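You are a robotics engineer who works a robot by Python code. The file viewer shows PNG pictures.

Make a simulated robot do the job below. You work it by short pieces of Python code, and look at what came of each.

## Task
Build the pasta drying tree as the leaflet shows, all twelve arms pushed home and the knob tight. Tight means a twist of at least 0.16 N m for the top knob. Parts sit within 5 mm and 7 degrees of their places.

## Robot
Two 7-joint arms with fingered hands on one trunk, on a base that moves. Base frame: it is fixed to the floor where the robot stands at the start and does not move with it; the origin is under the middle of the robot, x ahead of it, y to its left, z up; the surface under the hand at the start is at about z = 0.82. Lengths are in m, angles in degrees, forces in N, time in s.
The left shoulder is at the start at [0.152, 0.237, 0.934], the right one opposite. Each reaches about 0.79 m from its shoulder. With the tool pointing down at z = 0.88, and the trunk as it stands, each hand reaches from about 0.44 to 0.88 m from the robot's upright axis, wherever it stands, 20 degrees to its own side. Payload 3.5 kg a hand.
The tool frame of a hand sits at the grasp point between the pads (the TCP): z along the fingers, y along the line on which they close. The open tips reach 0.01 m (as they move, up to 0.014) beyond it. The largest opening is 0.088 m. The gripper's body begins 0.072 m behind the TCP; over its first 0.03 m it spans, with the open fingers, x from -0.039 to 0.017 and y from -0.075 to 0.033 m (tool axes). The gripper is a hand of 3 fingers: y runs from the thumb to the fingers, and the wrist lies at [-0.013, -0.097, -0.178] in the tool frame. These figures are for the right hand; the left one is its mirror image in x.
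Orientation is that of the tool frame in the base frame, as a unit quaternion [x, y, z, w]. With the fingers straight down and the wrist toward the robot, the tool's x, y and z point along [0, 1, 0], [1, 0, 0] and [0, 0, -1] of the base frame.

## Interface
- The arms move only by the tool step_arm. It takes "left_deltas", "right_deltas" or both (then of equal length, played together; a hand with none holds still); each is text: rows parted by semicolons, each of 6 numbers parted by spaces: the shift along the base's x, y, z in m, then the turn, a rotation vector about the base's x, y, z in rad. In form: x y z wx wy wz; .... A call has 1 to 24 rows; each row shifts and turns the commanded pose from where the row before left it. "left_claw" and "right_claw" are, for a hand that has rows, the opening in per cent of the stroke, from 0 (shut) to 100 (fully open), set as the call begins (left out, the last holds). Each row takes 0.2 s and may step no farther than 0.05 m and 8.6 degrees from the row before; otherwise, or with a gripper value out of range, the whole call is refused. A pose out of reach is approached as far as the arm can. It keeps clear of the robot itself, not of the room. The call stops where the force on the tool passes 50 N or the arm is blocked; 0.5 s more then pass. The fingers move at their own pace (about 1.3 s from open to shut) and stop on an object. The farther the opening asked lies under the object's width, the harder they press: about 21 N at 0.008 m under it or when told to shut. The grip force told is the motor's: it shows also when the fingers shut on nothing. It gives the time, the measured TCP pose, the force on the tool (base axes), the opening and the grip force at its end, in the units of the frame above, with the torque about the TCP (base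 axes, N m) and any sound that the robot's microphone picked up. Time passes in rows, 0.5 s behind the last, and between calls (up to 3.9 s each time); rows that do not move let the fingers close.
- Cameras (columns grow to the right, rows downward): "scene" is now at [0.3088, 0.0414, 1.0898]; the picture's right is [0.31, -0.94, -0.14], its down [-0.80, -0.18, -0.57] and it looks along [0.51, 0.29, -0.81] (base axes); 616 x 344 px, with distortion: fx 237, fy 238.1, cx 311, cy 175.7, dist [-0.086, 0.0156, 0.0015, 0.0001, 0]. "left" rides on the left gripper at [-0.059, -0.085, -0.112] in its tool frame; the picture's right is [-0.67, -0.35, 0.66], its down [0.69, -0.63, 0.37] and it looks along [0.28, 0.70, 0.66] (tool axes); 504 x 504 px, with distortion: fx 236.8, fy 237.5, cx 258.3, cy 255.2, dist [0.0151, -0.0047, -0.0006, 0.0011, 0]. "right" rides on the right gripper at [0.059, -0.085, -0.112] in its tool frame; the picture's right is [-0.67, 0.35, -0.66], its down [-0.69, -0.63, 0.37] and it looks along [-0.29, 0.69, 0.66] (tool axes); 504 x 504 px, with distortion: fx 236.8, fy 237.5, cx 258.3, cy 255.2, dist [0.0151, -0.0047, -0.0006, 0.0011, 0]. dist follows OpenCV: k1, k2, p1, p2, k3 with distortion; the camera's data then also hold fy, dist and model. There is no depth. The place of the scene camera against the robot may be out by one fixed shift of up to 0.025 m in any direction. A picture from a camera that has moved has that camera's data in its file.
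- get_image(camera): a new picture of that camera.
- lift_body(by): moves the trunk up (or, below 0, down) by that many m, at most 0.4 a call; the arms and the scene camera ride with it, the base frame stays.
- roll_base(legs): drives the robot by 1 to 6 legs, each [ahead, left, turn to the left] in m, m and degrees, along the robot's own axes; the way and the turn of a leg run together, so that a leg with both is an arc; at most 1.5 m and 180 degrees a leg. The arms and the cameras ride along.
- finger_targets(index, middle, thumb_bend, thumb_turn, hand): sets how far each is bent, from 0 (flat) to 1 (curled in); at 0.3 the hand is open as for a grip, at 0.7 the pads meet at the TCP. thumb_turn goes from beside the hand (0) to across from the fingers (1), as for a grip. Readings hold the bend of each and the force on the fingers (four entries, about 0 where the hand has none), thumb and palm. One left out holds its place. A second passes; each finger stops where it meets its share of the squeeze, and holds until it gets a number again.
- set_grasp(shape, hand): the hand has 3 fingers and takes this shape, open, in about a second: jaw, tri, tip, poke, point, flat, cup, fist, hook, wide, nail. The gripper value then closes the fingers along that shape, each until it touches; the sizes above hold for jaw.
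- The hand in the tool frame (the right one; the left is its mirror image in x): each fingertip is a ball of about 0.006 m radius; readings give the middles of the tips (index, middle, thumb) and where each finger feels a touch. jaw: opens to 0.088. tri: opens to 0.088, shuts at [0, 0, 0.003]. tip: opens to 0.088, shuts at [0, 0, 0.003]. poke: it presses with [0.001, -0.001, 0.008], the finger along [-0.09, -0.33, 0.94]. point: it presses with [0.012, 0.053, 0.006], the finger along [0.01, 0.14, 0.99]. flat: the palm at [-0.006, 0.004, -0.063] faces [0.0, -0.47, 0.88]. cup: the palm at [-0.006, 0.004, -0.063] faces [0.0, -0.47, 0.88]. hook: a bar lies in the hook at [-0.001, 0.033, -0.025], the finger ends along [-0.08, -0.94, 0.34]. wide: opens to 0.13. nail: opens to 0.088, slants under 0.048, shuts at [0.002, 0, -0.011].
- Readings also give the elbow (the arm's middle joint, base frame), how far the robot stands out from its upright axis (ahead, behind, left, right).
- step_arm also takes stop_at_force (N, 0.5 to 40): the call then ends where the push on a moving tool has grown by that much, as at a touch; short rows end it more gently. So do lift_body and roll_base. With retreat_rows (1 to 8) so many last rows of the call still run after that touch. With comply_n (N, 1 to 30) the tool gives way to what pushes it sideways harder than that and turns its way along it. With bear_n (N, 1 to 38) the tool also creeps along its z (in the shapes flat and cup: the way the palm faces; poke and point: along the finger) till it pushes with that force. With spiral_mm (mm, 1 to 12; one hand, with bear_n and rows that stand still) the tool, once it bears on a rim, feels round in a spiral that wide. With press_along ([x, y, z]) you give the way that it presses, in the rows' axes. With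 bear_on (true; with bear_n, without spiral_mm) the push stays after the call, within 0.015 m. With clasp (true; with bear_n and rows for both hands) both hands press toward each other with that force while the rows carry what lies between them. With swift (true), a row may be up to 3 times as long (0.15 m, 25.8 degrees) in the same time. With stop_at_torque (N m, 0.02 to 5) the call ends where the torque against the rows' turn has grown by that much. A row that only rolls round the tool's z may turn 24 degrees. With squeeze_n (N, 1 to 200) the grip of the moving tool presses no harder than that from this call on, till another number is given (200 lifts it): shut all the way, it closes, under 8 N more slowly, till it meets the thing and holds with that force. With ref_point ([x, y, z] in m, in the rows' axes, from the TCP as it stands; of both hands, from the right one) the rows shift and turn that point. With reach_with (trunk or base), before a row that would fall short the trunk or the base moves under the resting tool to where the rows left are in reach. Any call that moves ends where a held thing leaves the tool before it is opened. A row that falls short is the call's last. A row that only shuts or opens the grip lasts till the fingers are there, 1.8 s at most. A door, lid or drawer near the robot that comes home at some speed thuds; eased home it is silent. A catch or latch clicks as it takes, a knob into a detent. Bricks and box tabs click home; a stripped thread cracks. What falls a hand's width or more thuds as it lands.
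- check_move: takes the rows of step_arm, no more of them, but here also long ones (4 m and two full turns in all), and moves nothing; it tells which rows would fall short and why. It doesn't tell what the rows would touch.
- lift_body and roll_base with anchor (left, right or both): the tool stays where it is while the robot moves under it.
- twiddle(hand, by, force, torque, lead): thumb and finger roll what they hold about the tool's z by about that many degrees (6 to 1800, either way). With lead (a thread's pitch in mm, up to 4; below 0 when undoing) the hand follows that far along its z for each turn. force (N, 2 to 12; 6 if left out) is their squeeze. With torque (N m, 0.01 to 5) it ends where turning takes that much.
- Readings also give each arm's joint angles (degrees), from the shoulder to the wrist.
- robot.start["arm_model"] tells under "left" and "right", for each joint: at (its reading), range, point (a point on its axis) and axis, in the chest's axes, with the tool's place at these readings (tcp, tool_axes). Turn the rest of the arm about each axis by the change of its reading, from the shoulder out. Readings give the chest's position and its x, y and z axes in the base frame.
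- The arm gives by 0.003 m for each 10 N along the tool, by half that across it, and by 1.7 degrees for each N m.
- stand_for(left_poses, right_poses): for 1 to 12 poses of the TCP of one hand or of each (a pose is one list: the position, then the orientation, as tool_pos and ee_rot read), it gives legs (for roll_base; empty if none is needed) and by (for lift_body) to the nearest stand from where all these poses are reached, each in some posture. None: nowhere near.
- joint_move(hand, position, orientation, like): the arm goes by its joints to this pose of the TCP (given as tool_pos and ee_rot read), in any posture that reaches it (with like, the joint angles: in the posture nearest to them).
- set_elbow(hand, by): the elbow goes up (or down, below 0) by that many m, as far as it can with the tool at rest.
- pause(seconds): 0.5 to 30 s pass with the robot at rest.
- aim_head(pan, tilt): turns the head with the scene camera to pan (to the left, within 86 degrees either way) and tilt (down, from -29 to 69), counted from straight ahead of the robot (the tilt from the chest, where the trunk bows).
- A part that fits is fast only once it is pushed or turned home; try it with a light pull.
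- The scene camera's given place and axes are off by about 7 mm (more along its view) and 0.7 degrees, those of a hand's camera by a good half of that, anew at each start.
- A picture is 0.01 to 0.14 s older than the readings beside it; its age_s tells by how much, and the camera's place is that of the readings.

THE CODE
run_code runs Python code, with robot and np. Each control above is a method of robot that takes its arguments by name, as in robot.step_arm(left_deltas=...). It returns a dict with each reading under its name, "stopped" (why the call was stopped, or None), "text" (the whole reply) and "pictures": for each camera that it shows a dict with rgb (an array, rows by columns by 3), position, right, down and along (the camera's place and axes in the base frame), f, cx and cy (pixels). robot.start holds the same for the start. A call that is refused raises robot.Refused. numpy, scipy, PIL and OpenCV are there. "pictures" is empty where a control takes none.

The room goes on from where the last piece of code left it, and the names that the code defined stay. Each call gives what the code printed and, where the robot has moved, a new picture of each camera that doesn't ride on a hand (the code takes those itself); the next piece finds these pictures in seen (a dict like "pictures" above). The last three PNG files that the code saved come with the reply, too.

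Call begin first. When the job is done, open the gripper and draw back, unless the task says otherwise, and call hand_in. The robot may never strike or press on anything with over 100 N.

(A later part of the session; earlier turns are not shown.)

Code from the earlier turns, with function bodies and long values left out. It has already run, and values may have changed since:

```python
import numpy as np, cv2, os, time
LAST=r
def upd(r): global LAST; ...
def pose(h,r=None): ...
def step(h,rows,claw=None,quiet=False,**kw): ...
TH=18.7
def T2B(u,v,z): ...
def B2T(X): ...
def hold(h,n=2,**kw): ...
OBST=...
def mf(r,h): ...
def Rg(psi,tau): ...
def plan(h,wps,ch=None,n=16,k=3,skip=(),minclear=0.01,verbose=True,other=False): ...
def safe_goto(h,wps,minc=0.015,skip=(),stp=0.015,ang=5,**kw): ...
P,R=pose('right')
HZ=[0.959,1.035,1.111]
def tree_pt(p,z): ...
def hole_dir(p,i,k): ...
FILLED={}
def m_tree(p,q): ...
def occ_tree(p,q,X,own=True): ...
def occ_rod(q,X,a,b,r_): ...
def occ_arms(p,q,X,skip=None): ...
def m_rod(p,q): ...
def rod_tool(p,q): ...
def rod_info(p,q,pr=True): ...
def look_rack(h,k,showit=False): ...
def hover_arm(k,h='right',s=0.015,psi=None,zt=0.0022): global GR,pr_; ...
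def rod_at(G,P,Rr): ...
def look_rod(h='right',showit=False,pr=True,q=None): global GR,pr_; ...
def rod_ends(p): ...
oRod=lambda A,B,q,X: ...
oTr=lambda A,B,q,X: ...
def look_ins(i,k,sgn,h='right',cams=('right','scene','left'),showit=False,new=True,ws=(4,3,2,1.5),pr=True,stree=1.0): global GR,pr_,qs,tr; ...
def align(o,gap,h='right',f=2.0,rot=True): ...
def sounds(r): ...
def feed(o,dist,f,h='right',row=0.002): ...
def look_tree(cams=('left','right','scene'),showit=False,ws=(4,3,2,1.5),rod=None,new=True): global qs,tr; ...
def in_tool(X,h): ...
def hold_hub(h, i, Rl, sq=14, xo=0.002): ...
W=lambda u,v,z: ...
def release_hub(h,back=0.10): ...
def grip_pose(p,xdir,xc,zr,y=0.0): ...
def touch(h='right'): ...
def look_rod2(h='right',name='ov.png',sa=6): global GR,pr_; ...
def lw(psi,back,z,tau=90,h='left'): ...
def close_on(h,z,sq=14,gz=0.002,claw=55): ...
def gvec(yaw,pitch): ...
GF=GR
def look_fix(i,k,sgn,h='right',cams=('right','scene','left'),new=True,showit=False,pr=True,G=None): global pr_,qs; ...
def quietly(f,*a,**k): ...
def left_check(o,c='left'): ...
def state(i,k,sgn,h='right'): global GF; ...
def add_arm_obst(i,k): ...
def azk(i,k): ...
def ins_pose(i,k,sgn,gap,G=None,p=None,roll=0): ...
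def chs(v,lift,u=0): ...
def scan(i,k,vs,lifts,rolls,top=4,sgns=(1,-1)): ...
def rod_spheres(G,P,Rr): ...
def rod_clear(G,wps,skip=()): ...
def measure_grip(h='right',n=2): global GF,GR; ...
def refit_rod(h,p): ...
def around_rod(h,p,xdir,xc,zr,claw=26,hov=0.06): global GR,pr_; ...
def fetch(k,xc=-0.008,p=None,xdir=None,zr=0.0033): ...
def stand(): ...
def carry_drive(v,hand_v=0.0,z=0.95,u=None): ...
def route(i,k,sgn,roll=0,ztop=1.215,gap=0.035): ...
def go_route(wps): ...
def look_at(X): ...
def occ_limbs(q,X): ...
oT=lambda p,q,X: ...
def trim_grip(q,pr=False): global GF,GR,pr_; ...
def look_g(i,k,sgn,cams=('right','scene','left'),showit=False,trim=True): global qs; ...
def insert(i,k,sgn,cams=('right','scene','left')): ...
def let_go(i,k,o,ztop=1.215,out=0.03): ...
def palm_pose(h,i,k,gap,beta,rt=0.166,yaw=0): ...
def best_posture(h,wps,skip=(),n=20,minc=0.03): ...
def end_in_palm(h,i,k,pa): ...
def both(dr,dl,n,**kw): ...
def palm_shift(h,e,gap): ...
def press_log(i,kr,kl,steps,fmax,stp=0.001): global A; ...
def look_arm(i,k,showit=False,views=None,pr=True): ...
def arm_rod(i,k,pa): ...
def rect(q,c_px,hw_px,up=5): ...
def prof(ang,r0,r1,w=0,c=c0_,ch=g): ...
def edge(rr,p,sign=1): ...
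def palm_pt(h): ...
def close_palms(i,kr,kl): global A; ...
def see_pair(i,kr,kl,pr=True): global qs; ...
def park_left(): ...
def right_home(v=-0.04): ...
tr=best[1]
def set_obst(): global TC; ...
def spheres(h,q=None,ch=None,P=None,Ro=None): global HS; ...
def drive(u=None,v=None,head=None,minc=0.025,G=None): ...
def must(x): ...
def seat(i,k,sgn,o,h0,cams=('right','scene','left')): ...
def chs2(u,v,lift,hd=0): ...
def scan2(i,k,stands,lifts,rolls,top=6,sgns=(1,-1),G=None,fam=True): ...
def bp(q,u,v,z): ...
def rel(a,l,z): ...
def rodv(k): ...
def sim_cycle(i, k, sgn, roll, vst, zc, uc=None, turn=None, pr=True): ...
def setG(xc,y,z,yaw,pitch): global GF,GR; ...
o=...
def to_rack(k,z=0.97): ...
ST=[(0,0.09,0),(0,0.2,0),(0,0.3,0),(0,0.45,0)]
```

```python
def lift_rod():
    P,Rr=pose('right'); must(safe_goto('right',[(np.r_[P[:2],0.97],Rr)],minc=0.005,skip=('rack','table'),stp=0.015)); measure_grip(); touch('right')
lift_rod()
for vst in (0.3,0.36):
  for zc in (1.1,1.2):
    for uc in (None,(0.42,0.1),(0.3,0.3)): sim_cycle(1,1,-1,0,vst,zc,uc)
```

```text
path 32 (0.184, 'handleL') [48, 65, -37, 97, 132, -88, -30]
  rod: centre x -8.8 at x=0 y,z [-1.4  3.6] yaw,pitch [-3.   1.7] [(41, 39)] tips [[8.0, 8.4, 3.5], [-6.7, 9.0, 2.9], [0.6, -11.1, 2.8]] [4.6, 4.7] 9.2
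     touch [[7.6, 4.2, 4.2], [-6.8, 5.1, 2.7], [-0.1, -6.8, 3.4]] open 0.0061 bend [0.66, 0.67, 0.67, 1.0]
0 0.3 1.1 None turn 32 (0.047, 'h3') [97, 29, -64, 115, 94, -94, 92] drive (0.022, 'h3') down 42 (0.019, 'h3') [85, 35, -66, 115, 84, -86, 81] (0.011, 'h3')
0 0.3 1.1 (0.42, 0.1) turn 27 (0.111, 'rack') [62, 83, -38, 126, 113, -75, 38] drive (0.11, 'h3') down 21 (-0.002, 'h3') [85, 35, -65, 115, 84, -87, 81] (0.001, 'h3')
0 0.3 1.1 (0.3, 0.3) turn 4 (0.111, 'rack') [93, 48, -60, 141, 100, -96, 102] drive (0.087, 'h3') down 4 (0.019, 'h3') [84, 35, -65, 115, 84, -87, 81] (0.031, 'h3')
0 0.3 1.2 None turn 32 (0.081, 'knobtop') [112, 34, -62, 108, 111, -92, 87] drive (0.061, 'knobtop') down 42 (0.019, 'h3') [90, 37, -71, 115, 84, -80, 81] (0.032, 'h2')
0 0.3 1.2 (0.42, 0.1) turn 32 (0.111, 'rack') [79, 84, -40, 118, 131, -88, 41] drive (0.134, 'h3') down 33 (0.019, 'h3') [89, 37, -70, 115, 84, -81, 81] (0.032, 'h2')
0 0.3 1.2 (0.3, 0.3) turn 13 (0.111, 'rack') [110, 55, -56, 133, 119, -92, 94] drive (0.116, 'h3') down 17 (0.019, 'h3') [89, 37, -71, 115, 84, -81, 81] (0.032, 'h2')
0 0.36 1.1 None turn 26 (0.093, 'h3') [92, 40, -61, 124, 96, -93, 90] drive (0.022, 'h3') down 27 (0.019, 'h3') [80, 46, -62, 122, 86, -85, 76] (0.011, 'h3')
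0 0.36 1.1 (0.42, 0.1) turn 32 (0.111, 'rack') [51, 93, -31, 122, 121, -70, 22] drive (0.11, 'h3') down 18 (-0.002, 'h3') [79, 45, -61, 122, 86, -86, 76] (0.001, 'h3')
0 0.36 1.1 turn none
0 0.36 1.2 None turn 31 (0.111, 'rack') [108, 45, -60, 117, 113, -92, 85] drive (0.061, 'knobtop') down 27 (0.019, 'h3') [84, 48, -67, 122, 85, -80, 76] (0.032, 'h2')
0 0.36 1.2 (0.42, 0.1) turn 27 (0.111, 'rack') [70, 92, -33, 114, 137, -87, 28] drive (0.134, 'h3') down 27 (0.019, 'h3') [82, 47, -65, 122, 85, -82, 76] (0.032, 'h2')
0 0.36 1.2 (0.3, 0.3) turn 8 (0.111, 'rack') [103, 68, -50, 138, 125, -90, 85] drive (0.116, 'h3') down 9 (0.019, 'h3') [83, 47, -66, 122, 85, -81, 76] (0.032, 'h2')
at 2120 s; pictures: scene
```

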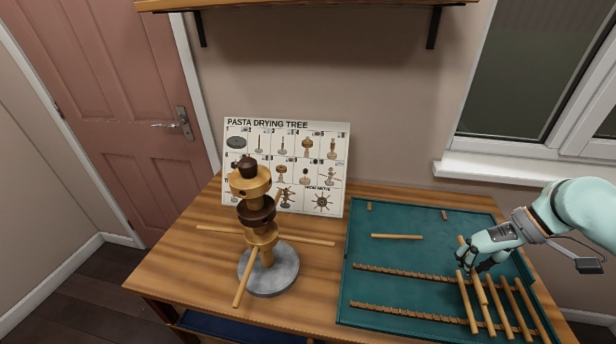

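```python
def carry(i,k,sgn,roll,vst,zc=1.2,uc=None):
    w1,w2=sim_cycle(i,k,sgn,roll,vst,zc,uc)
    must(go_route(w1))
    if abs(vst-stand()[1])>0.01: drive(u=0,v=vst,head=TH,G=GF)
    look_at(tree_pt(tr,HZ[i])); touch('right')
    for _ in range(2): quietly(look_tree,cams=('right','scene'),ws=(6,4,3,2,1.5))
    look_tree(cams=('right','scene')); set_obst()
    return descend(i,k,sgn,roll,zc)
def descend(i,k,sgn,roll,zc):
    Pa,Ra=ins_pose(i,k,sgn,0.035,GF,roll=roll); P,Rr=pose('right'); wps=[(np.r_[Pa[:2],zc],Ra),(Pa,Ra)]; rc=rod_clear(GF,[(P,Rr)]+wps); print(rc); must(rc[0]>0.02)
    must(safe_goto('right',wps,minc=0.015,stp=0.015)); hold('right',2)
    return look_g(i,k,sgn,('right','scene'),showit=True)
def put_in(i,k,sgn):
    o=insert(i,k,sgn,('right','scene')); touch('right'); must(o)
    return seat(i,k,sgn,o,tree_pt(tr,HZ[i]),('right','scene'))
o=carry(1,1,-1,0,0.3)
```

```text
0 0.3 1.2 None turn 32 (0.081, 'knobtop') [112, 34, -62, 108, 111, -92, 87] drive (0.061, 'knobtop') down 42 (0.019, 'h3') [90, 37, -71, 115, 84, -80, 81] (0.032, 'h2')
  drive clearance (0.05, 'knobtop')
robot T [-0.0023  0.3   ] head 18.6 trunk [-0.268, 0.186] out [0.406, 0.265, 0.672, 0.316]
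  stop None ['right_touch: [[0.0086, 0.0041, 0.0039], [-0.0066, 0.0052, 0.0031], [-0.0002, -0.0076, 0.0032]]']
     touch [[7.5, 4.1, 3.9], [-7.1, 5.3, 3.2], [-0.3, -7.4, 3.7]] open 0.0061 bend [0.66, 0.67, 0.67, 1.0]
  tree [(110, 103), (122, 113)] foot [-0.8 -4.   0.1] top [-1.4 -4.2  0.1] yaws [21.3 65.5 21.3]
(0.032, 'h2')
path 42 (0.074, 'h3') [95, 29, -73, 116, 83, -84, 93]
   (grip not re-measured [(43, 31)] )
  [(95, 81), (0, 0)] gap,side,up [33.5 -0.6 -3.1] yaw,pitch -0.3 0.1 | hub [-2.6 -4.1  0. ] [ 0.2 -0.2 65.6]
at 2136 s; pictures: scene, ov.png
```

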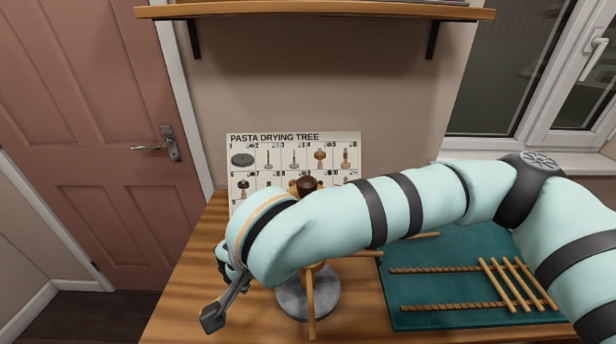

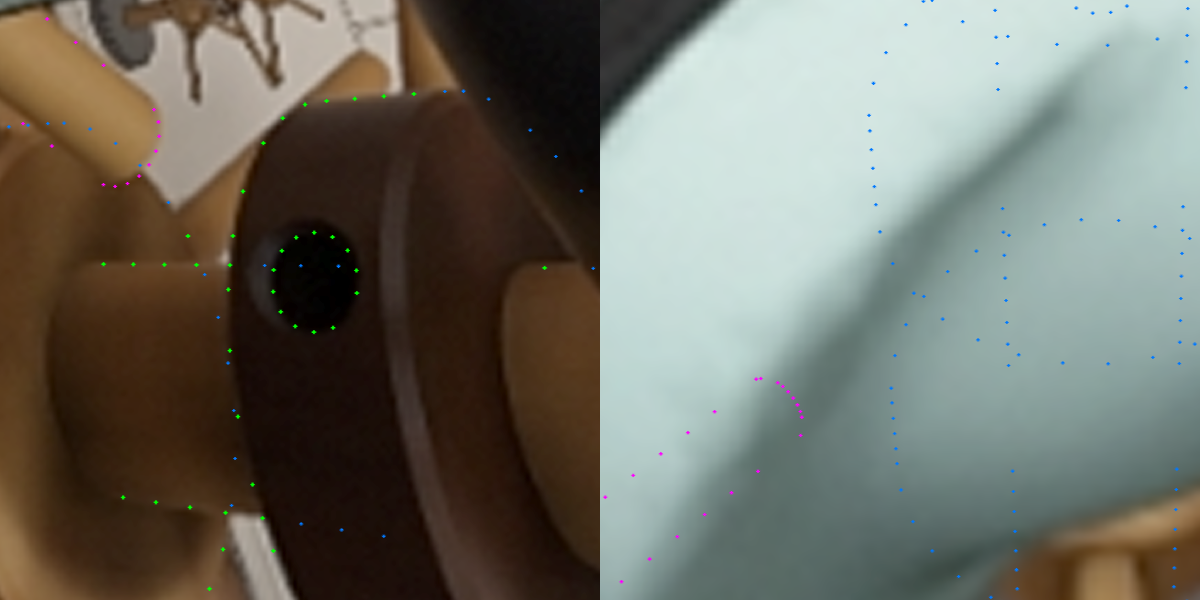

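```python
o=put_in(1,1,-1)
```

```text
(grip not re-measured [(43, 32)] )
  [(95, 82), (0, 0)] gap,side,up [33.4 -0.8 -3.1] yaw,pitch -0.4 0.1 | hub [-2.7 -4.1  0. ] [ 0.2 -0.2 65.7]
   (grip not re-measured [(41, 24)] )
  [(81, 66), (0, 0)] gap,side,up [13.  1.  2.] yaw,pitch -0.2 -0.1 | hub [-1.8 -4.2  0.2] [ 0.2  0.  65.5]
   (grip not re-measured [(38, 23)] )
  [(68, 56), (6, 2)] gap,side,up [ 2.6  1.2 -1.4] yaw,pitch 0.2 -0.1 | hub [-1.2 -3.6 -0. ] [ 0.1 -0.  65. ]
   grip [-8.8 -0.9  3.4] [-3.   1.7]
   (grip not re-measured [(39, 23)] )
  [(71, 55), (5, 3)] gap,side,up [3.1 1.4 0.6] yaw,pitch 0.4 -0.0 | hub [-1.7 -4.   0.2] [ 0.2  0.  64.9]
   (grip not re-measured [(40, 25)] )
  [(73, 59), (7, 6)] gap,side,up [ 3.4  0.2 -0.4] yaw,pitch 0.3 -0.1 | hub [-1.3 -3.9  0.2] [ 0.1  0.2 65. ]
  fed 3.0 F ax,side,up [-0.3  0.3  0.4]   []
  [(73, 58), (9, 8)] gap,side,up [ 0.4 -0.9  0.3] yaw,pitch 0.2 -0.2 | hub [-1.6 -4.6  0.2] [ 0.2  0.  65. ]
  fed 2.6 F ax,side,up [ 0.2 -0.1 -0.4]   []
  [(77, 65), (13, 12)] gap,side,up [-1.4 -1.4  0.2] yaw,pitch -0.1 -0.2 | hub [-2.2 -4.   0.1] [ 0.1  0.1 65.4]
  fed -0.1 F ax,side,up [0.1 0.2 0.4]   []
  [(72, 61), (12, 11)] gap,side,up [-3.7 -0.8 -0.2] yaw,pitch -0.1 -0.1 | hub [-1.9 -4.5 -0. ] [ 0.1  0.2 65.4]
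  fed 5.6 F ax,side,up [-0.1  0.2  0.1]   []
  [(72, 57), (19, 16)] gap,side,up [-7.3 -1.6 -0.5] yaw,pitch -0.1 -0.2 | hub [-1.1 -3.9  0. ] [ 0.1  0.3 65.4]
  fed 5.2 F ax,side,up [ 0.2 -0.2  0.4]   []
  [(74, 55), (23, 22)] gap,side,up [-12.8  -0.6   0.3] yaw,pitch -0.1 -0.1 | hub [-1.5 -4.   0.1] [ 0.   0.2 65.4]
  fed 5.4 F ax,side,up [ 0.  -0.2 -0.2]   []
  [(68, 55), (25, 22)] gap,side,up [-19.2  -1.1   0.8] yaw,pitch -0.4 -0.1 | hub [-1.6 -4.9  0.1] [-0.   0.1 65.7]
  fed 5.2 F ax,side,up [ 0.2  0.  -0.1]   []
  [(61, 47), (26, 24)] gap,side,up [-23.   -0.1   0.5] yaw,pitch -0.3 -0.2 | hub [-0.8 -4.   0.2] [ 0.1  0.2 65.7]
     touch [[8.2, 3.4, 4.4], [-8.1, 5.0, 3.4], [-0.8, -7.0, 3.2]] open 0.0062 bend [0.66, 0.67, 0.67, 1.0]
  fed 1.0 F ax,side,up [ 0.   0.3 -0.1]   []
  [(60, 46), (25, 24)] gap,side,up [-24.4  -0.4  -0.3] yaw,pitch -0.3 -0.3 | hub [-0.3 -3.8  0.1] [-0.   0.3 65.7]
    push 0.2
  fed 1.4 F ax,side,up [ 0.3  0.1 -0.2]   []
  [(62, 42), (26, 21)] gap,side,up [-23.9   0.5   0.2] yaw,pitch -0.5 -0.6 | hub [-0.1 -5.5  0.3] [ 0.1  0.6 65.7]
    push 1.5
at 2154 s; pictures: scene, ov.png
```

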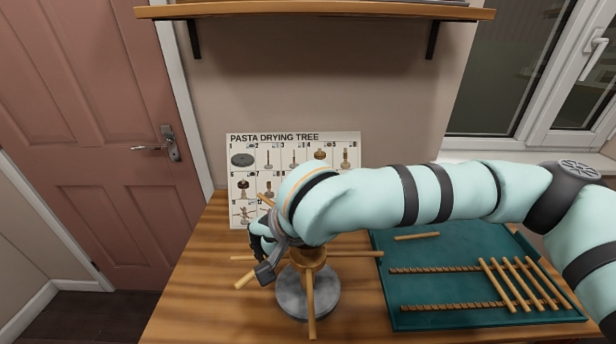

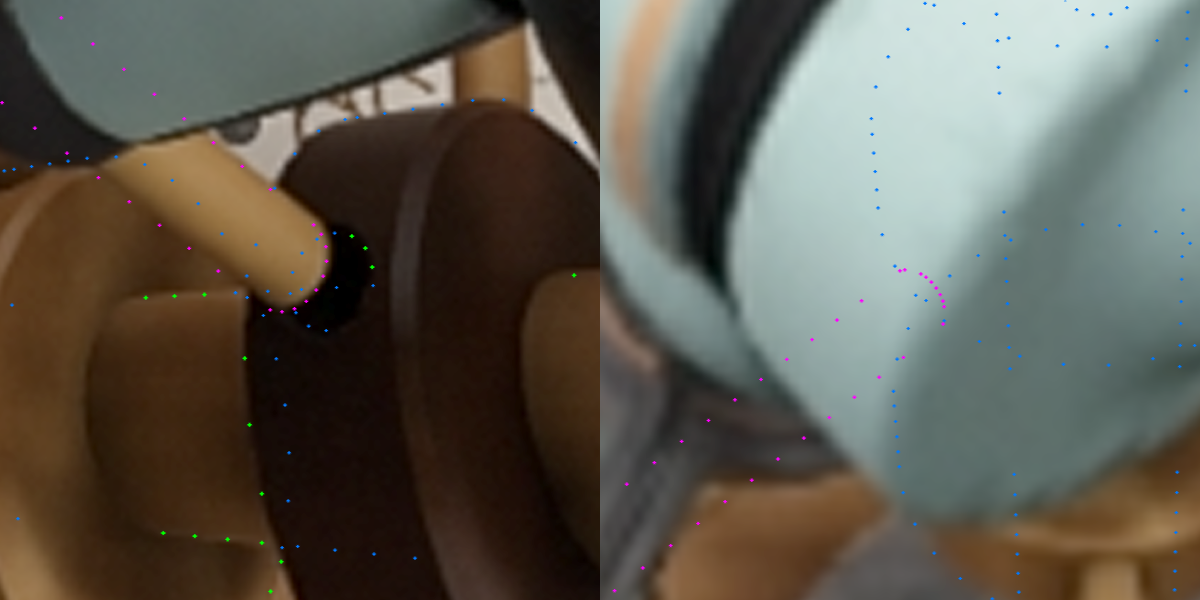

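```python
must(let_go(1,1,o,ztop=1.21)); hold('right',2)
look_tree(cams=('right','scene')); set_obst()
for ik_ in FILLED: look_arm(*ik_)
drive(u=0,v=rodv(7)+0.245,head=TH)
must(to_rack(7)); look_at(tree_pt(tr,1.0)+W(0,-0.1,0))
print(fetch(7))
```

```text
tree [(93, 76), (37, 30)] foot [-0.7 -4.6  0.1] top [-1.  -4.2  0.1] yaws [21.3 65.7 19.9]
  arm (1, 1) depth 25.4 droop 2.0 yaw -0.3 [(24, 19)] end pts [10]
path 42 (0.049, 'arm11') [112, 39, -63, 106, 113, -89, 80]
  tree [(76, 69), (121, 112)] foot [-1.2 -4.   0.1] top [-0.5 -4.1  0.1] yaws [21.3 65.7 19.7]
  arm (0, 3) depth 23.3 droop 2.8 yaw -1.4 [(25, 19), (52, 38)] end pts [0, 10]
  arm (0, 1) depth 25.4 droop 1.1 yaw -1.8 [(48, 28), (36, 22)] end pts [10, 9]
  arm (0, 2) depth 24.6 droop 0.9 yaw 0.3 [(50, 44), (44, 39)] end pts [10, 3]
  arm (0, 0) depth 23.0 droop 1.7 yaw 0.0 [(0, 0), (0, 0)] end pts [0, 0]
  arm (1, 0) depth 24.9 droop 1.3 yaw -2.6 [(0, 0), (44, 41)] end pts [0, 10]
  arm (1, 1) depth 24.9 droop 4.4 yaw -0.7 [(49, 35), (49, 31)] end pts [10, 10]
  drive clearance (0.057, 'knobtop')
robot T [0.0047 0.0675] head 18.7 trunk [-0.268, 0.186] out [0.436, 0.265, 0.671, 0.334]
  stop None []
path 29 (0.11, 'rack') [51, 67, -41, 95, 135, -87, -34]
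   y,z [ 1.7 24.2] [(41, 41)] zw 0.8427   y,z [-1.4  1.3] [(41, 41)] zw 0.843   y,z [0.4 1.9] [(40, 40)] zw 0.8431   y,z [-0.6  4. ] [(40, 40)] zw 0.8422   y,z [-0.5  2.9] [(41, 41)] zw 0.8428
     touch [[8.0, 4.9, 1.5], [-7.9, 5.5, 1.4], [0.6, -7.0, 1.5]] open 0.0065 bend [0.67, 0.67, 0.66, 1.0]
  closed F [-0.68  0.17 -0.26] [4.4, 3.9, 0.1, 0.0, 8.4, 0.0]
  rod: centre x -6.8 at x=0 y,z [-1.2  0.5] yaw,pitch [2.  0.9] [(43, 43)] tips [[7.5, 9.4, 4.3], [-7.7, 7.1, 2.4], [-0.4, -10.1, 2.0]] [4.3, 3.9] 8.4
     touch [[7.1, 4.7, 2.8], [-8.1, 3.8, 1.9], [0.1, -6.1, 1.1]] open 0.0048 bend [0.67, 0.68, 0.66, 1.0]
False
at 2194 s; pictures: scene, ov.png
```

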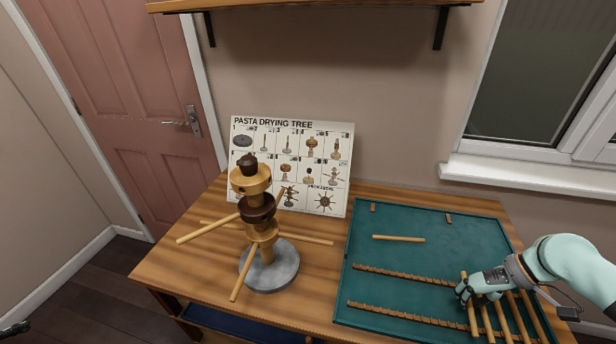

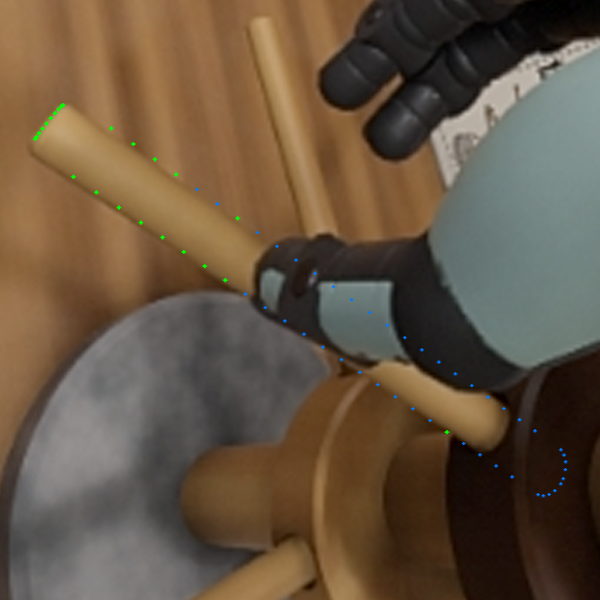

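```python
def set_back(k):
    h='right'; P,Rr=pose(h); c=P+Rr.apply(GF[0]); dz=c[2]-0.8435; print('down',round(dz*1000,1)); n=int(np.ceil(dz/0.002))
    r=step(h,[[0,0,-dz/n,0,0,0]]*n+[np.zeros(6)]*2,stop_at_force=2,quiet=True); print(r['stopped'],mf(r,h))
    for c_ in (6,11,16,21,26): r=hold(h,2,claw=c_)
    r=step(h,[[0,0,0.004,0,0,0]]*5+[np.zeros(6)]*2,quiet=True)
set_back(7)
print(fetch(7,zr=0.0038))
```

```text
down 14.6
stopped in row 9 (right hand): the held thing left the tool; the commanded pose is now the measured one [-0.8  0.  -0.6]
   y,z [ 1.7 25.6] [(42, 42)] zw 0.8427   y,z [-0.3  3.3] [(40, 40)] zw 0.8427
     touch [[8.7, 5.0, 4.7], [-8.2, 4.9, 3.3], [-0.5, -6.6, 2.6]] open 0.0071 bend [0.66, 0.67, 0.66, 1.0]
  closed F [-0.1   1.22 -0.1 ] [4.7, 3.2, 0.0, 0.0, 7.1, 0.1]
  rod: centre x -9.4 at x=0 y,z [-1.5  2.7] yaw,pitch [ 0.6 -0.3] [(42, 41)] tips [[7.5, 8.9, 3.7], [-7.2, 8.6, 2.7], [1.1, -11.2, 2.7]] [4.6, 2.9] 7.5
     touch [[5.9, 5.3, 3.8], [-7.0, 4.6, 2.3], [1.0, -6.7, 2.4]] open 0.006 bend [0.66, 0.67, 0.66, 1.0]
True
at 2212 s; pictures: scene
```

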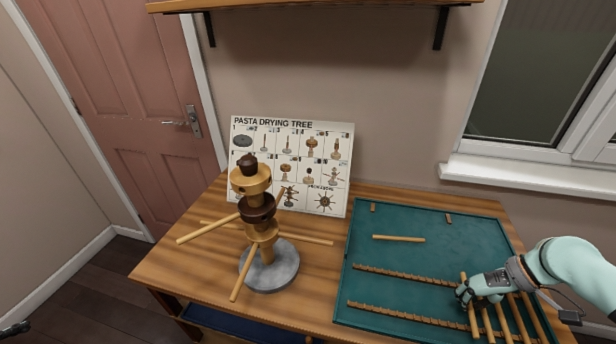

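```python
lift_rod()
for vst in (stand()[1],0.2):
  for zc in (1.09,1.2): sim_cycle(1,3,1,0,vst,zc)
```

```text
path 30 (0.22, 'handleL') [49, 67, -40, 97, 134, -86, -33]
  rod: centre x -9.4 at x=0 y,z [-1.5  2.6] yaw,pitch [ 0.7 -0.3] [(41, 41)] tips [[7.5, 8.9, 3.7], [-7.2, 8.6, 2.7], [1.1, -11.2, 2.7]] [4.6, 2.9] 7.5
     touch [[6.6, 5.4, 3.5], [-7.4, 4.9, 3.4], [1.5, -6.8, 2.6]] open 0.006 bend [0.66, 0.67, 0.66, 1.0]
0 0.0675888779294971 1.09 None turn 30 (0.086, 'h3') [98, 12, -60, 51, 97, -75, 32] drive (0.086, 'h3') down 31 (0.018, 'h3') [94, 9, -66, 59, 89, -71, 43] (0.032, 'h2')
0 0.0675888779294971 1.2 None turn 16 (0.113, 'rack') [112, 10, -59, 36, 111, -84, 27] drive (0.123, 'h3') down 16 (0.018, 'h3') [97, 10, -70, 59, 92, -67, 43] (0.032, 'h2')
0 0.2 1.09 None turn 30 (0.113, 'rack') [88, 35, -58, 75, 101, -78, 32] drive (0.086, 'h3') down 53 (0.018, 'h3') [85, 32, -63, 85, 90, -74, 44] (0.032, 'h2')
0 0.2 1.2 None turn 30 (0.113, 'rack') [102, 35, -58, 66, 115, -87, 32] drive (0.123, 'h3') down 46 (0.018, 'h3') [86, 33, -66, 85, 91, -72, 44] (0.032, 'h2')
at 2214 s; pictures: scene
```

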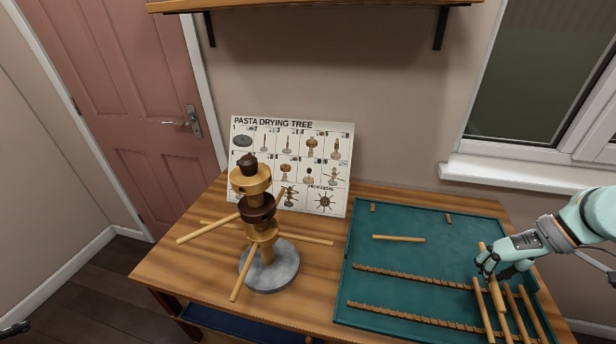

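```python
o=carry(1,3,1,0,0.2,1.17)
o=put_in(1,3,1)
```

```text
0 0.2 1.17 None turn 30 (0.113, 'rack') [98, 35, -58, 70, 111, -85, 33] drive (0.108, 'h3') down 50 (0.018, 'h3') [86, 33, -65, 85, 91, -72, 44] (0.032, 'h2')
  drive clearance (0.05, 'knobtop')
robot T [-0.0063  0.1991] head 18.4 trunk [-0.27, 0.184] out [0.622, 0.264, 0.671, 0.358]
  stop None ['right_touch: [[0.0073, 0.0053, 0.0043], [-0.0074, 0.0047, 0.0028], [0.0014, -0.0069, 0.0024]]']
     touch [[6.9, 4.7, 4.0], [-7.2, 4.3, 2.9], [1.5, -7.4, 2.3]] open 0.0059 bend [0.66, 0.67, 0.66, 1.0]
  tree [(46, 40), (117, 105)] foot [-0.9 -4.7 -0.2] top [ 0.4 -4.2 -0.2] yaws [21.3 65.7 19.1]
(0.032, 'h2')
path 48 (0.063, 'h3') [85, 33, -62, 75, 96, -72, 30]
  [(48, 41), (117, 105)] gap,side,up [34.3  0.3  0.5] yaw,pitch -0.0 -0.2 | hub [ 0.1 -4.4 -0.2] [-0.2  0.2 65.7]
  [(48, 41), (117, 105)] gap,side,up [34.3  0.3  0.5] yaw,pitch -0.1 -0.2 | hub [ 0.1 -4.3 -0.1] [-0.2  0.2 65.7]
  [(71, 53), (117, 105)] gap,side,up [10.6  0.5  0.2] yaw,pitch -0.1 -0.3 | hub [ 0.3 -4.4 -0. ] [-0.   0.1 65.7]
  [(68, 54), (117, 103)] gap,side,up [5.3 0.1 0.1] yaw,pitch -0.0 -0.3 | hub [ 0.3 -4.5 -0. ] [ 0.   0.1 65.7]
   grip [-9.3 -1.7  2.8] [ 0.8 -0.5]
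  [(67, 57), (117, 106)] gap,side,up [ 2.8 -0.2 -0.5] yaw,pitch -0.0 -0.3 | hub [ 0.3 -4.4 -0.2] [ 0.   0.1 65.7]
  fed 1.6 F ax,side,up [-0.  -0.2  0.7]   []
  [(69, 58), (117, 106)] gap,side,up [-0.9 -1.   0.3] yaw,pitch -0.0 -0.3 | hub [ 0.2 -4.5 -0.2] [ 0.   0.  65.7]
  fed 4.5 F ax,side,up [ 0.2 -0.5  0.2]   []
  [(69, 60), (116, 104)] gap,side,up [-3.5 -0.8  0.4] yaw,pitch -0.1 -0.4 | hub [-0.1 -4.4 -0.1] [-0.1  0.  65.7]
  fed 2.3 F ax,side,up [0.2 0.2 0.3]   []
  [(71, 60), (116, 105)] gap,side,up [-5.8 -0.1 -0.9] yaw,pitch -0.0 -0.4 | hub [ 0.  -4.6 -0.3] [-0.  -0.  65.7]
  fed 6.1 F ax,side,up [-0.2  0.4 -0. ]   []
  [(86, 69), (116, 105)] gap,side,up [-12.1  -1.5  -0.4] yaw,pitch -0.0 -0.4 | hub [ 0.  -4.6  0. ] [-0.   0.1 65.7]
  fed 4.8 F ax,side,up [ 0.3 -0.4 -0. ]   []
  [(84, 68), (116, 103)] gap,side,up [-17.9   0.3  -1.1] yaw,pitch -0.1 -0.4 | hub [-0.  -4.1 -0.3] [-0.1 -0.  65.7]
  fed 6.0 F ax,side,up [-0.1 -0.1 -0.4]   []
  [(85, 71), (118, 104)] gap,side,up [-24.    0.4  -0. ] yaw,pitch -0.0 -0.5 | hub [ 0.  -4.3 -0.1] [-0.1 -0.  65.7]
     touch [[6.5, 4.6, 4.6], [-7.9, 5.1, 2.6], [0.8, -6.9, 3.1]] open 0.0055 bend [0.66, 0.67, 0.66, 1.0]
  fed 0.2 F ax,side,up [ 0.  -1.  -0.4]   []
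  [(86, 68), (116, 102)] gap,side,up [-24.1   0.6   0.3] yaw,pitch -0.0 -0.7 | hub [ 0.1 -3.4  0. ] [-0.3 -0.1 65.7]
    push 0.6
  fed 2.0 F ax,side,up [ 0.4  0.1 -0.3]   []
  [(85, 72), (116, 101)] gap,side,up [-24.1  -0.   -0.2] yaw,pitch -0.1 -0.9 | hub [-1.  -3.1 -0.1] [-0.3 -0.4 65.7]
    push 1.6
at 2243 s; pictures: scene, ov.png
```

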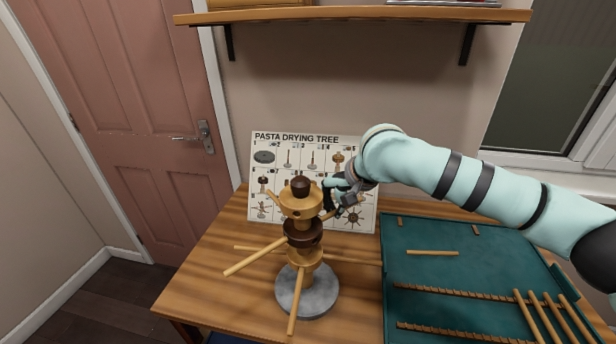

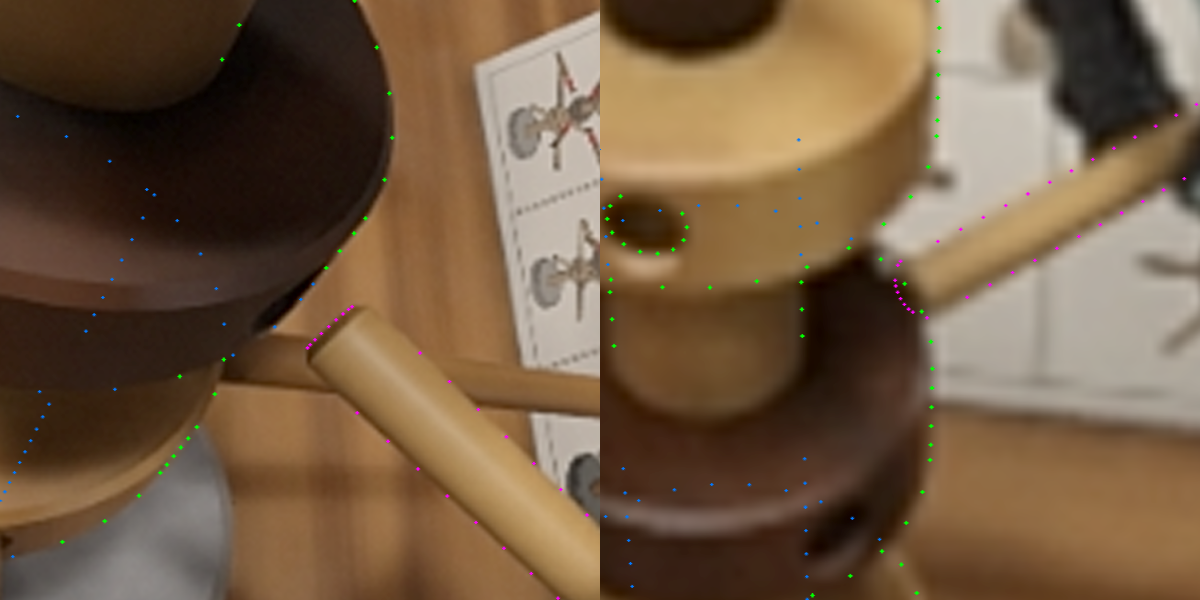

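```python
must(let_go(1,3,o,ztop=1.2)); hold('right',2)
look_tree(cams=('right','scene')); set_obst(); look_arm(1,3); look_arm(1,1)
drive(u=0,v=rodv(8)+0.24,head=TH)
must(to_rack(8)); look_at(tree_pt(tr,1.0)+W(0,-0.1,0))
look_tree(cams=('right','scene'),ws=(6,4,3,2,1.5))
for ik_ in FILLED: look_arm(*ik_)
print(fetch(8,zr=0.0037))
ST=[(0,0.02,0),(0,0.09,0),(0,0.2,0),(-0.06,0.1,0),(-0.045,0.0,20),(-0.045,0.1,20),(-0.1,0.1,20),(-0.1,0.0,35),(-0.1,0.15,35)]
scan2(1,2,ST,[0.215,0.3],[0,15],sgns=(-1,),top=10)
```

```text
tree [(55, 47), (117, 108)] foot [-0.1 -4.5 -0.2] top [ 0.4 -4.4 -0.2] yaws [21.3 65.7 20.3]
  arm (1, 3) depth 24.0 droop 1.1 yaw -0.7 [(30, 22)] end pts [0]
path 49 (0.049, 'arm13') [102, 33, -57, 69, 113, -88, 37]
  tree [(56, 49), (117, 105)] foot [-0.5 -4.8 -0.1] top [ 0.1 -4.3 -0.1] yaws [21.3 65.7 20. ]
  arm (1, 3) depth 23.9 droop 2.5 yaw -0.2 [(52, 40), (50, 49)] end pts [10, 10]
  arm (1, 1) depth 24.4 droop 1.8 yaw 1.5 [(0, 0), (52, 38)] end pts [0, 10]
  drive clearance (0.095, 'knobtop')
robot T [0.0037 0.0197] head 18.8 trunk [-0.27, 0.184] out [0.609, 0.265, 0.672, 0.342]
  stop None []
path 31 (0.11, 'rack') [49, 65, -38, 96, 133, -89, -31]
  tree [(180, 163), (144, 121)] foot [-0.2 -3.8 -0.1] top [ 0.4 -3.8 -0.1] yaws [21.3 65.5 20.2]
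  arm (0, 3) depth 26.1 droop 2.8 yaw -1.4 [(50, 39), (50, 40)] end pts [10, 10]
  arm (0, 1) depth 25.1 droop 2.5 yaw -0.3 [(8, 5), (31, 24)] end pts [8, 7]
  arm (0, 2) depth 23.6 droop 2.3 yaw 0.8 [(52, 49), (51, 44)] end pts [10, 9]
  arm (0, 0) depth 25.3 droop 1.9 yaw -0.7 [(45, 42), (21, 18)] end pts [10, 10]
  arm (1, 0) depth 22.9 droop 3.5 yaw -2.1 [(19, 18), (0, 0)] end pts [4, 0]
  arm (1, 1) depth 24.6 droop 2.3 yaw 1.6 [(48, 48), (51, 49)] end pts [10, 10]
  arm (1, 3) depth 24.9 droop 2.0 yaw -0.5 [(50, 49), (50, 40)] end pts [10, 10]
   y,z [-1.  25.3] [(43, 43)] zw 0.8431   y,z [-0.3  4.1] [(42, 42)] zw 0.8428
     touch [[6.7, 5.7, 2.5], [-7.4, 5.5, 3.8], [0.2, -7.0, 2.0]] open 0.0088 bend [0.67, 0.67, 0.65, 1.0]
  closed F [-0.54  1.56 -0.03] [3.9, 4.8, 0.1, 0.1, 7.2, 0.1]
  rod: centre x -6.8 at x=0 y,z [-1.9  3.4] yaw,pitch [ 4.8 -0.1] [(44, 43)] tips [[7.5, 9.4, 3.2], [-8.1, 7.4, 3.4], [0.6, -10.4, 1.7]] [4.3, 3.6] 7.9
     touch [[7.6, 5.6, 3.6], [-6.3, 3.8, 2.5], [0.9, -7.2, 2.3]] open 0.006 bend [0.67, 0.68, 0.65, 1.0]
False
1 2 227
      36 sgn -1 roll 15 stand (-0.1, 0.0, 35) lift 0.3 [74, 34, -54, 64, 123, -102, -30] (0.012, 'h3')
      35 sgn -1 roll 15 stand (-0.045, 0.1, 20) lift 0.3 [74, 32, -58, 81, 124, -102, -25] (0.012, 'h3')
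      33 sgn -1 roll 15 stand (-0.045, 0.0, 20) lift 0.3 [83, 12, -59, 53, 122, -101, -33] (0.012, 'h3')
      33 sgn -1 roll 15 stand (-0.1, 0.1, 20) lift 0.3 [76, 28, -56, 65, 126, -106, -35] (0.012, 'h3')
      32 sgn -1 roll 15 stand (0, 0.2, 0) lift 0.3 [76, 23, -61, 85, 127, -106, -30] (0.012, 'h3')
      31 sgn -1 roll 15 stand (-0.1, 0.15, 35) lift 0.3 [59, 60, -48, 95, 128, -101, -28] (0.012, 'h3')
      30 sgn -1 roll 0 stand (-0.045, 0.0, 20) lift 0.3 [78, 14, -53, 50, 129, -99, -42] (0.017, 'h3')
      30 sgn -1 roll 0 stand (-0.1, 0.0, 35) lift 0.3 [69, 36, -48, 61, 131, -99, -40] (0.017, 'h3')
      29 sgn -1 roll 0 stand (-0.045, 0.1, 20) lift 0.3 [68, 33, -51, 77, 132, -100, -36] (0.017, 'h3')
      28 sgn -1 roll 0 stand (0, 0.09, 0) lift 0.3 [80, 5, -57, 56, 132, -103, -43] (0.017, 'h3')
at 2272 s; pictures: scene, ov.png
```

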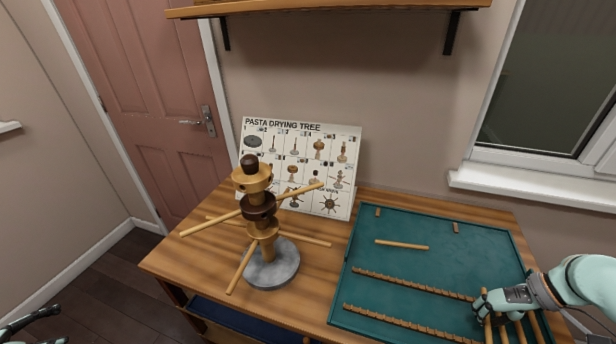

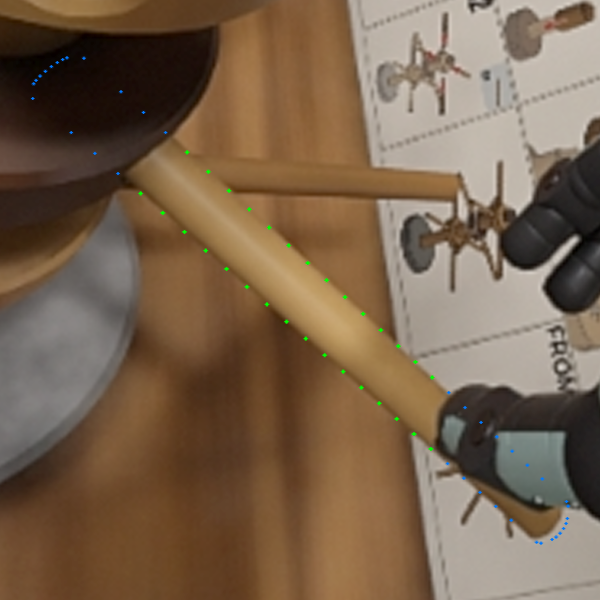

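```python
lift_rod()
for lf in (0.215,0.3):
    pl=plan('right',[(T2B(0.465,-0.24,0.97),Rg(89,0)),(T2B(0.465,-0.24,0.84),Rg(89,0))],ch=chs2(0,0,lf),skip=('rack','table'),verbose=False,k=6); print(lf,[(round(s),Q[-1].round().tolist()) for s,Q,cl in pl if Q[0][5]<0])
r=upd(robot.lift_body(by=0.085)); print(r['stopped'],r['chest position'],B2T(pose('right')[0]),B2T(pose('left')[0])); touch('right')
for vst in (0.1,0.15,0.2):
  for roll in (0,10): sim_cycle(1,2,-1,roll,vst,1.15)
```

```text
path 32 (0.254, 'handleL') [49, 66, -38, 98, 132, -88, -30]
  rod: centre x -6.9 at x=0 y,z [-2.   3.2] yaw,pitch [ 4.7 -0.2] [(44, 42)] tips [[7.5, 9.4, 3.2], [-8.1, 7.4, 3.4], [0.6, -10.4, 1.7]] [4.2, 3.6] 8.0
     touch [[7.8, 4.5, 3.4], [-6.5, 4.7, 3.4], [0.9, -6.6, 1.5]] open 0.006 bend [0.67, 0.68, 0.65, 1.0]
0.215 [(31, [40.0, 55.0, -40.0, 86.0, 121.0, -81.0, -45.0]), (21, [58.0, 64.0, -73.0, 86.0, 135.0, -60.0, -59.0]), (10, [89.0, -13.0, 121.0, 86.0, -12.0, -129.0, -105.0]), (6, [78.0, 65.0, -104.0, 86.0, 156.0, -46.0, -77.0])]
0.3 [(39, [37.0, 45.0, -41.0, 72.0, 116.0, -77.0, -57.0]), (30, [47.0, 53.0, -65.0, 72.0, 129.0, -62.0, -66.0]), (13, [80.0, -9.0, 127.0, 72.0, -21.0, -111.0, -115.0])]
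None [-0.0232, 0.0154, 1.2819] [ 0.46   -0.2158  1.0544] [0.1565 0.6203 0.9809]
     touch [[7.6, 5.0, 2.7], [-6.7, 3.9, 3.9], [0.6, -7.0, 2.6]] open 0.006 bend [0.67, 0.68, 0.65, 1.0]
0 0.1 1.15 None turn 16 (0.165, 'h3') [83, 18, -56, 77, 148, -109, -31] drive (0.114, 'h3') down 16 (0.013, 'h3') [78, 2, -57, 48, 136, -108, -50] (0.031, 'h2')
10 0.1 1.15 None turn 20 (0.164, 'h3') [87, 18, -59, 79, 144, -110, -26] drive (0.115, 'h3') down 20 (0.009, 'h3') [80, 1, -60, 53, 129, -107, -44] (0.031, 'h2')
0 0.15 1.15 None turn 14 (0.196, 'rack') [80, 27, -55, 85, 150, -110, -30] drive (0.114, 'h3') down 14 (0.013, 'h3') [73, 11, -57, 61, 137, -109, -47] (0.031, 'h2')
10 0.15 1.15 None turn 18 (0.196, 'rack') [84, 26, -58, 88, 146, -111, -25] drive (0.115, 'h3') down 18 (0.009, 'h3') [75, 11, -60, 66, 130, -109, -41] (0.031, 'h2')
0 0.2 1.15 None turn 10 (0.196, 'rack') [76, 35, -54, 92, 154, -112, -31] drive (0.114, 'h3') down 10 (0.013, 'h3') [69, 20, -56, 71, 139, -111, -45] (0.031, 'h2')
10 0.2 1.15 None turn 16 (0.196, 'rack') [81, 34, -57, 95, 148, -113, -26] drive (0.115, 'h3') down 16 (0.009, 'h3') [72, 20, -59, 76, 132, -110, -39] (0.031, 'h2')
at 2276 s; pictures: scene
```

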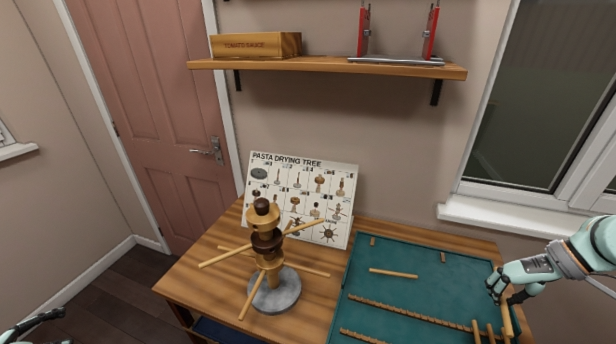

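```python
for roll in (-20,-10,0,10):
    Pb,Ra=ins_pose(1,2,-1,-0.026,GF,roll=roll); S=spheres('right',None,P=Pb,Ro=Ra.as_matrix()); d=OBST['h3'](S[:,:3])-S[:,3]; j=np.argsort(d)[:2]
    print(roll,[(d[a].round(3),Ra.inv().apply(S[a,:3]-Pb).round(3).tolist(),S[a,3]) for a in j])
scan2(1,2,[(0,0.1,0),(-0.045,0.0,20),(-0.045,0.08,20),(-0.1,0.05,35)],[0.3],[-10,0],sgns=(-1,),top=10,G=GF)
```

```text
-20 [(np.float64(0.029), [-0.013, -0.042, -0.103], np.float64(0.038)), (np.float64(0.032), [-0.003, -0.0, -0.078], np.float64(0.024))]
-10 [(np.float64(0.02), [-0.013, -0.042, -0.103], np.float64(0.038)), (np.float64(0.029), [-0.003, 0.0, -0.078], np.float64(0.024))]
0 [(np.float64(0.013), [-0.013, -0.042, -0.103], np.float64(0.038)), (np.float64(0.028), [-0.003, 0.0, -0.078], np.float64(0.024))]
10 [(np.float64(0.009), [-0.013, -0.042, -0.103], np.float64(0.038)), (np.float64(0.027), [-0.013, -0.064, -0.134], np.float64(0.045))]
1 2 227
      27 sgn -1 roll 0 stand (-0.045, 0.08, 20) lift 0.3 [71, 28, -52, 70, 134, -103, -39] (0.013, 'h3')
      26 sgn -1 roll 0 stand (-0.045, 0.0, 20) lift 0.3 [80, 12, -52, 46, 132, -103, -46] (0.013, 'h3')
      25 sgn -1 roll 0 stand (0, 0.1, 0) lift 0.3 [80, 5, -56, 55, 135, -107, -46] (0.013, 'h3')
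      25 sgn -1 roll 0 stand (-0.1, 0.05, 35) lift 0.3 [65, 43, -46, 70, 136, -103, -41] (0.013, 'h3')
      22 sgn -1 roll -10 stand (-0.045, 0.0, 20) lift 0.3 [77, 12, -48, 42, 138, -104, -52] (0.02, 'h3')
      21 sgn -1 roll -10 stand (-0.045, 0.08, 20) lift 0.3 [68, 28, -48, 66, 140, -103, -45] (0.02, 'h3')
      21 sgn -1 roll -10 stand (-0.1, 0.05, 35) lift 0.3 [60, 40, -37, 66, 140, -107, -44] (0.02, 'h3')
      20 sgn -1 roll -10 stand (0, 0.1, 0) lift 0.3 [78, 4, -53, 50, 142, -109, -51] (0.02, 'h3')
at 2276 s; pictures: none, as the robot has not moved
```

```python
drive(u=0,v=0.10,head=TH,G=GF); look_at(tree_pt(tr,HZ[1])); measure_grip()
for _ in range(2): look_tree(cams=('right','scene'),ws=(6,4,3,2,1.5))
set_obst()
P,Rr=pose('right'); Pa,Ra=ins_pose(1,2,-1,0.035,GF,roll=-5); Pc,_=ins_pose(1,2,-1,0.06,GF,roll=-5)
wps=[(T2B(0.40,0.06,1.06),Rg(105,0)),(Pc+[0,0,0.02],Ra),(Pa,Ra)]; rc=rod_clear(GF,[(P,Rr)]+wps); print(rc); must(rc[0]>0.02)
must(safe_goto('right',wps,minc=0.02,stp=0.015)); hold('right',2)
o=look_g(1,2,-1,('right','scene'),showit=True); print(LAST['right_joint angles'])
```

```text
drive clearance (0.195, 'rack')
robot T [0.     0.0984] head 19.0 trunk [-0.356, 0.099] out [0.524, 0.265, 0.671, 0.542]
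  stop None ['right_touch: [[0.0072, 0.0054, 0.0026], [-0.0067, 0.0039, 0.0026], [0.0009, -0.0069, 0.0025]]']
  rod: centre x -6.9 at x=0 y,z [-1.9  3.3] yaw,pitch [ 5.  -0.2] [(42, 40)] tips [[7.5, 9.4, 3.2], [-8.1, 7.4, 3.4], [0.6, -10.4, 1.7]] [4.3, 3.7] 8.0
  tree [(172, 159), (131, 113)] foot [ 0.1 -4.8 -0.2] top [ 0.4 -3.3 -0.2] yaws [21.3 65.2 20.4]
  tree [(171, 161), (130, 113)] foot [ 0.1 -4.9 -0.2] top [ 0.4 -3.3 -0.2] yaws [21.3 65.  20.4]
(0.032, 'h2')
path 25 (0.071, 'h3') [69, 14, -57, 72, 137, -104, -43]
  [(88, 71), (118, 101)] gap,side,up [34.4  0.3 -2.3] yaw,pitch -0.2 -0.0 | hub [-0.5 -4.1  0.2] [-0.2  0.  65.1]
[69.0, 14.9, -57.6, 73.6, 137.3, -103.2, -43.4]
at 2286 s; pictures: scene, ov.png
```

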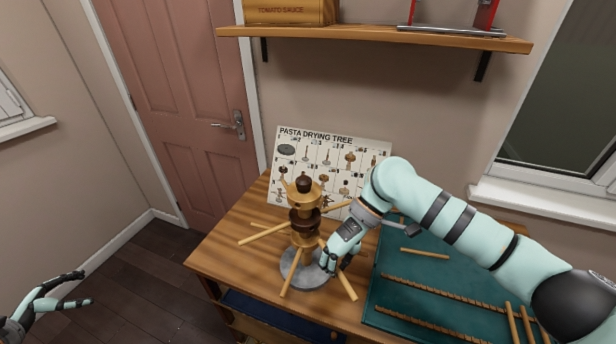

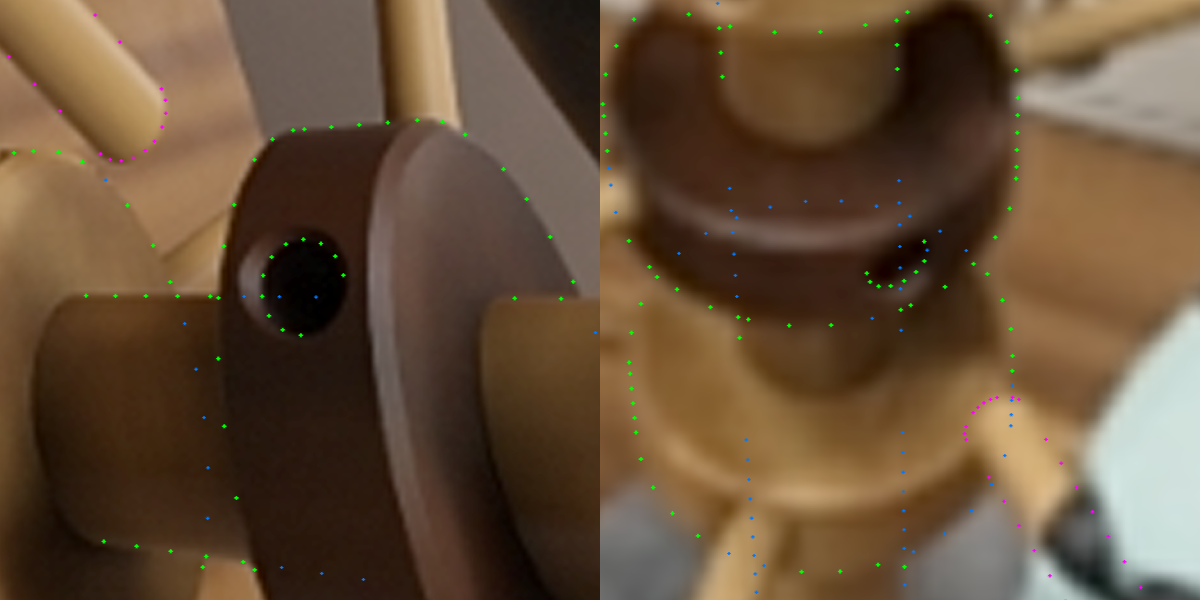

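```python
o=put_in(1,2,-1)
```

```text
[(87, 74), (118, 102)] gap,side,up [34.4  0.5 -2.4] yaw,pitch -0.3 0.1 | hub [-0.4 -4.1  0.2] [-0.2 -0.  65. ]
  [(91, 75), (112, 101)] gap,side,up [12.4  1.   1.2] yaw,pitch -0.4 0.1 | hub [ 0.  -3.9  0.2] [-0.3 -0.1 65.1]
  [(87, 74), (102, 92)] gap,side,up [2.9 1.5 0.2] yaw,pitch -0.2 0.0 | hub [-0.  -4.   0.3] [-0.2 -0.  64.8]
   grip [-6.8 -2.7  3.3] [ 5.5 -0.3]
  [(84, 72), (98, 86)] gap,side,up [ 2.9 -0.  -0.1] yaw,pitch 0.1 0.1 | hub [ 0.6 -3.6  0.2] [-0.1 -0.1 64.5]
  fed 2.3 F ax,side,up [ 0.1 -0.2 -0.1]   []
  [(85, 73), (95, 84)] gap,side,up [-0.1 -0.9 -0.1] yaw,pitch 0.1 0.1 | hub [ 0.2 -4.1 -0. ] [-0.2 -0.1 64.5]
  fed 4.2 F ax,side,up [ 0.1  0.3 -0.3]   []
code8:13: RuntimeWarning: overflow encountered in cast
  im=cv2.remap(q['rgb'],u.reshape(G.shape[:2]).astype('f4'),v.reshape(G.shape[:2]).astype('f4'),cv2.INTER_CUBIC)
  [(83, 69), (93, 81)] gap,side,up [-3.  -0.4  0.5] yaw,pitch 0.1 -0.0 | hub [-0.3 -4.5  0.2] [-0.2 -0.  64.5]
  fed 2.9 F ax,side,up [ 0.1  0.1 -0. ]   []
  [(80, 68), (94, 82)] gap,side,up [-6.1 -0.1  0.3] yaw,pitch 0.1 0.1 | hub [ 0.1 -4.3  0.1] [-0.2 -0.  64.5]
  fed 5.9 F ax,side,up [-0.3 -0.4 -0.2]   []
  [(72, 63), (90, 80)] gap,side,up [-11.4  -0.3   0.6] yaw,pitch 0.2 0.1 | hub [-0.1 -4.3  0.2] [-0.2  0.1 64.5]
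  fed 6.7 F ax,side,up [0.3 0.5 0.1]   []
  [(71, 57), (83, 76)] gap,side,up [-17.7  -0.4   0.5] yaw,pitch 0.2 -0.2 | hub [-0.4 -5.   0.1] [-0.4  0.2 64.5]
  fed 3.1 F ax,side,up [-0.2 -0.3  0.3]   []
  [(65, 58), (80, 69)] gap,side,up [-22.6  -1.9  -0. ] yaw,pitch 0.3 0.0 | hub [ 0.1 -4.2  0.2] [-0.2  0.  64.3]
     touch [[7.5, 5.3, 2.3], [-7.3, 4.4, 2.7], [1.5, -7.6, 2.6]] open 0.006 bend [0.67, 0.69, 0.65, 1.0]
  fed 2.4 F ax,side,up [-0.1  0.2 -0.1]   []
  [(63, 51), (80, 71)] gap,side,up [-24.   -1.1   0.5] yaw,pitch 0.4 0.2 | hub [-0.4 -4.2  0.3] [ 0.   0.2 64.3]
    push -0.3
  fed 1.3 F ax,side,up [ 0.   0.1 -0.5]   []
  [(64, 47), (78, 71)] gap,side,up [-24.8  -1.1   0.6] yaw,pitch 0.3 0.0 | hub [ 0.  -4.3  0.2] [-0.1  0.1 64.3]
    push -0.1
  fed 1.2 F ax,side,up [ 0.1  0.1 -0.3]   []
  [(69, 61), (79, 73)] gap,side,up [-25.3  -1.5   0.6] yaw,pitch 0.1 -0.2 | hub [ 0.7 -3.4  0.1] [-0.3  0.3 64.3]
    push 1.0
  fed 1.7 F ax,side,up [ 0.3 -0.2 -0. ]   []
  [(66, 56), (81, 74)] gap,side,up [-25.1  -1.4   0.1] yaw,pitch 0.3 -0.9 | hub [ 1.6 -2.3  0.3] [-1.   0.5 64.3]
    push 2.4
at 2304 s; pictures: scene, ov.png
```

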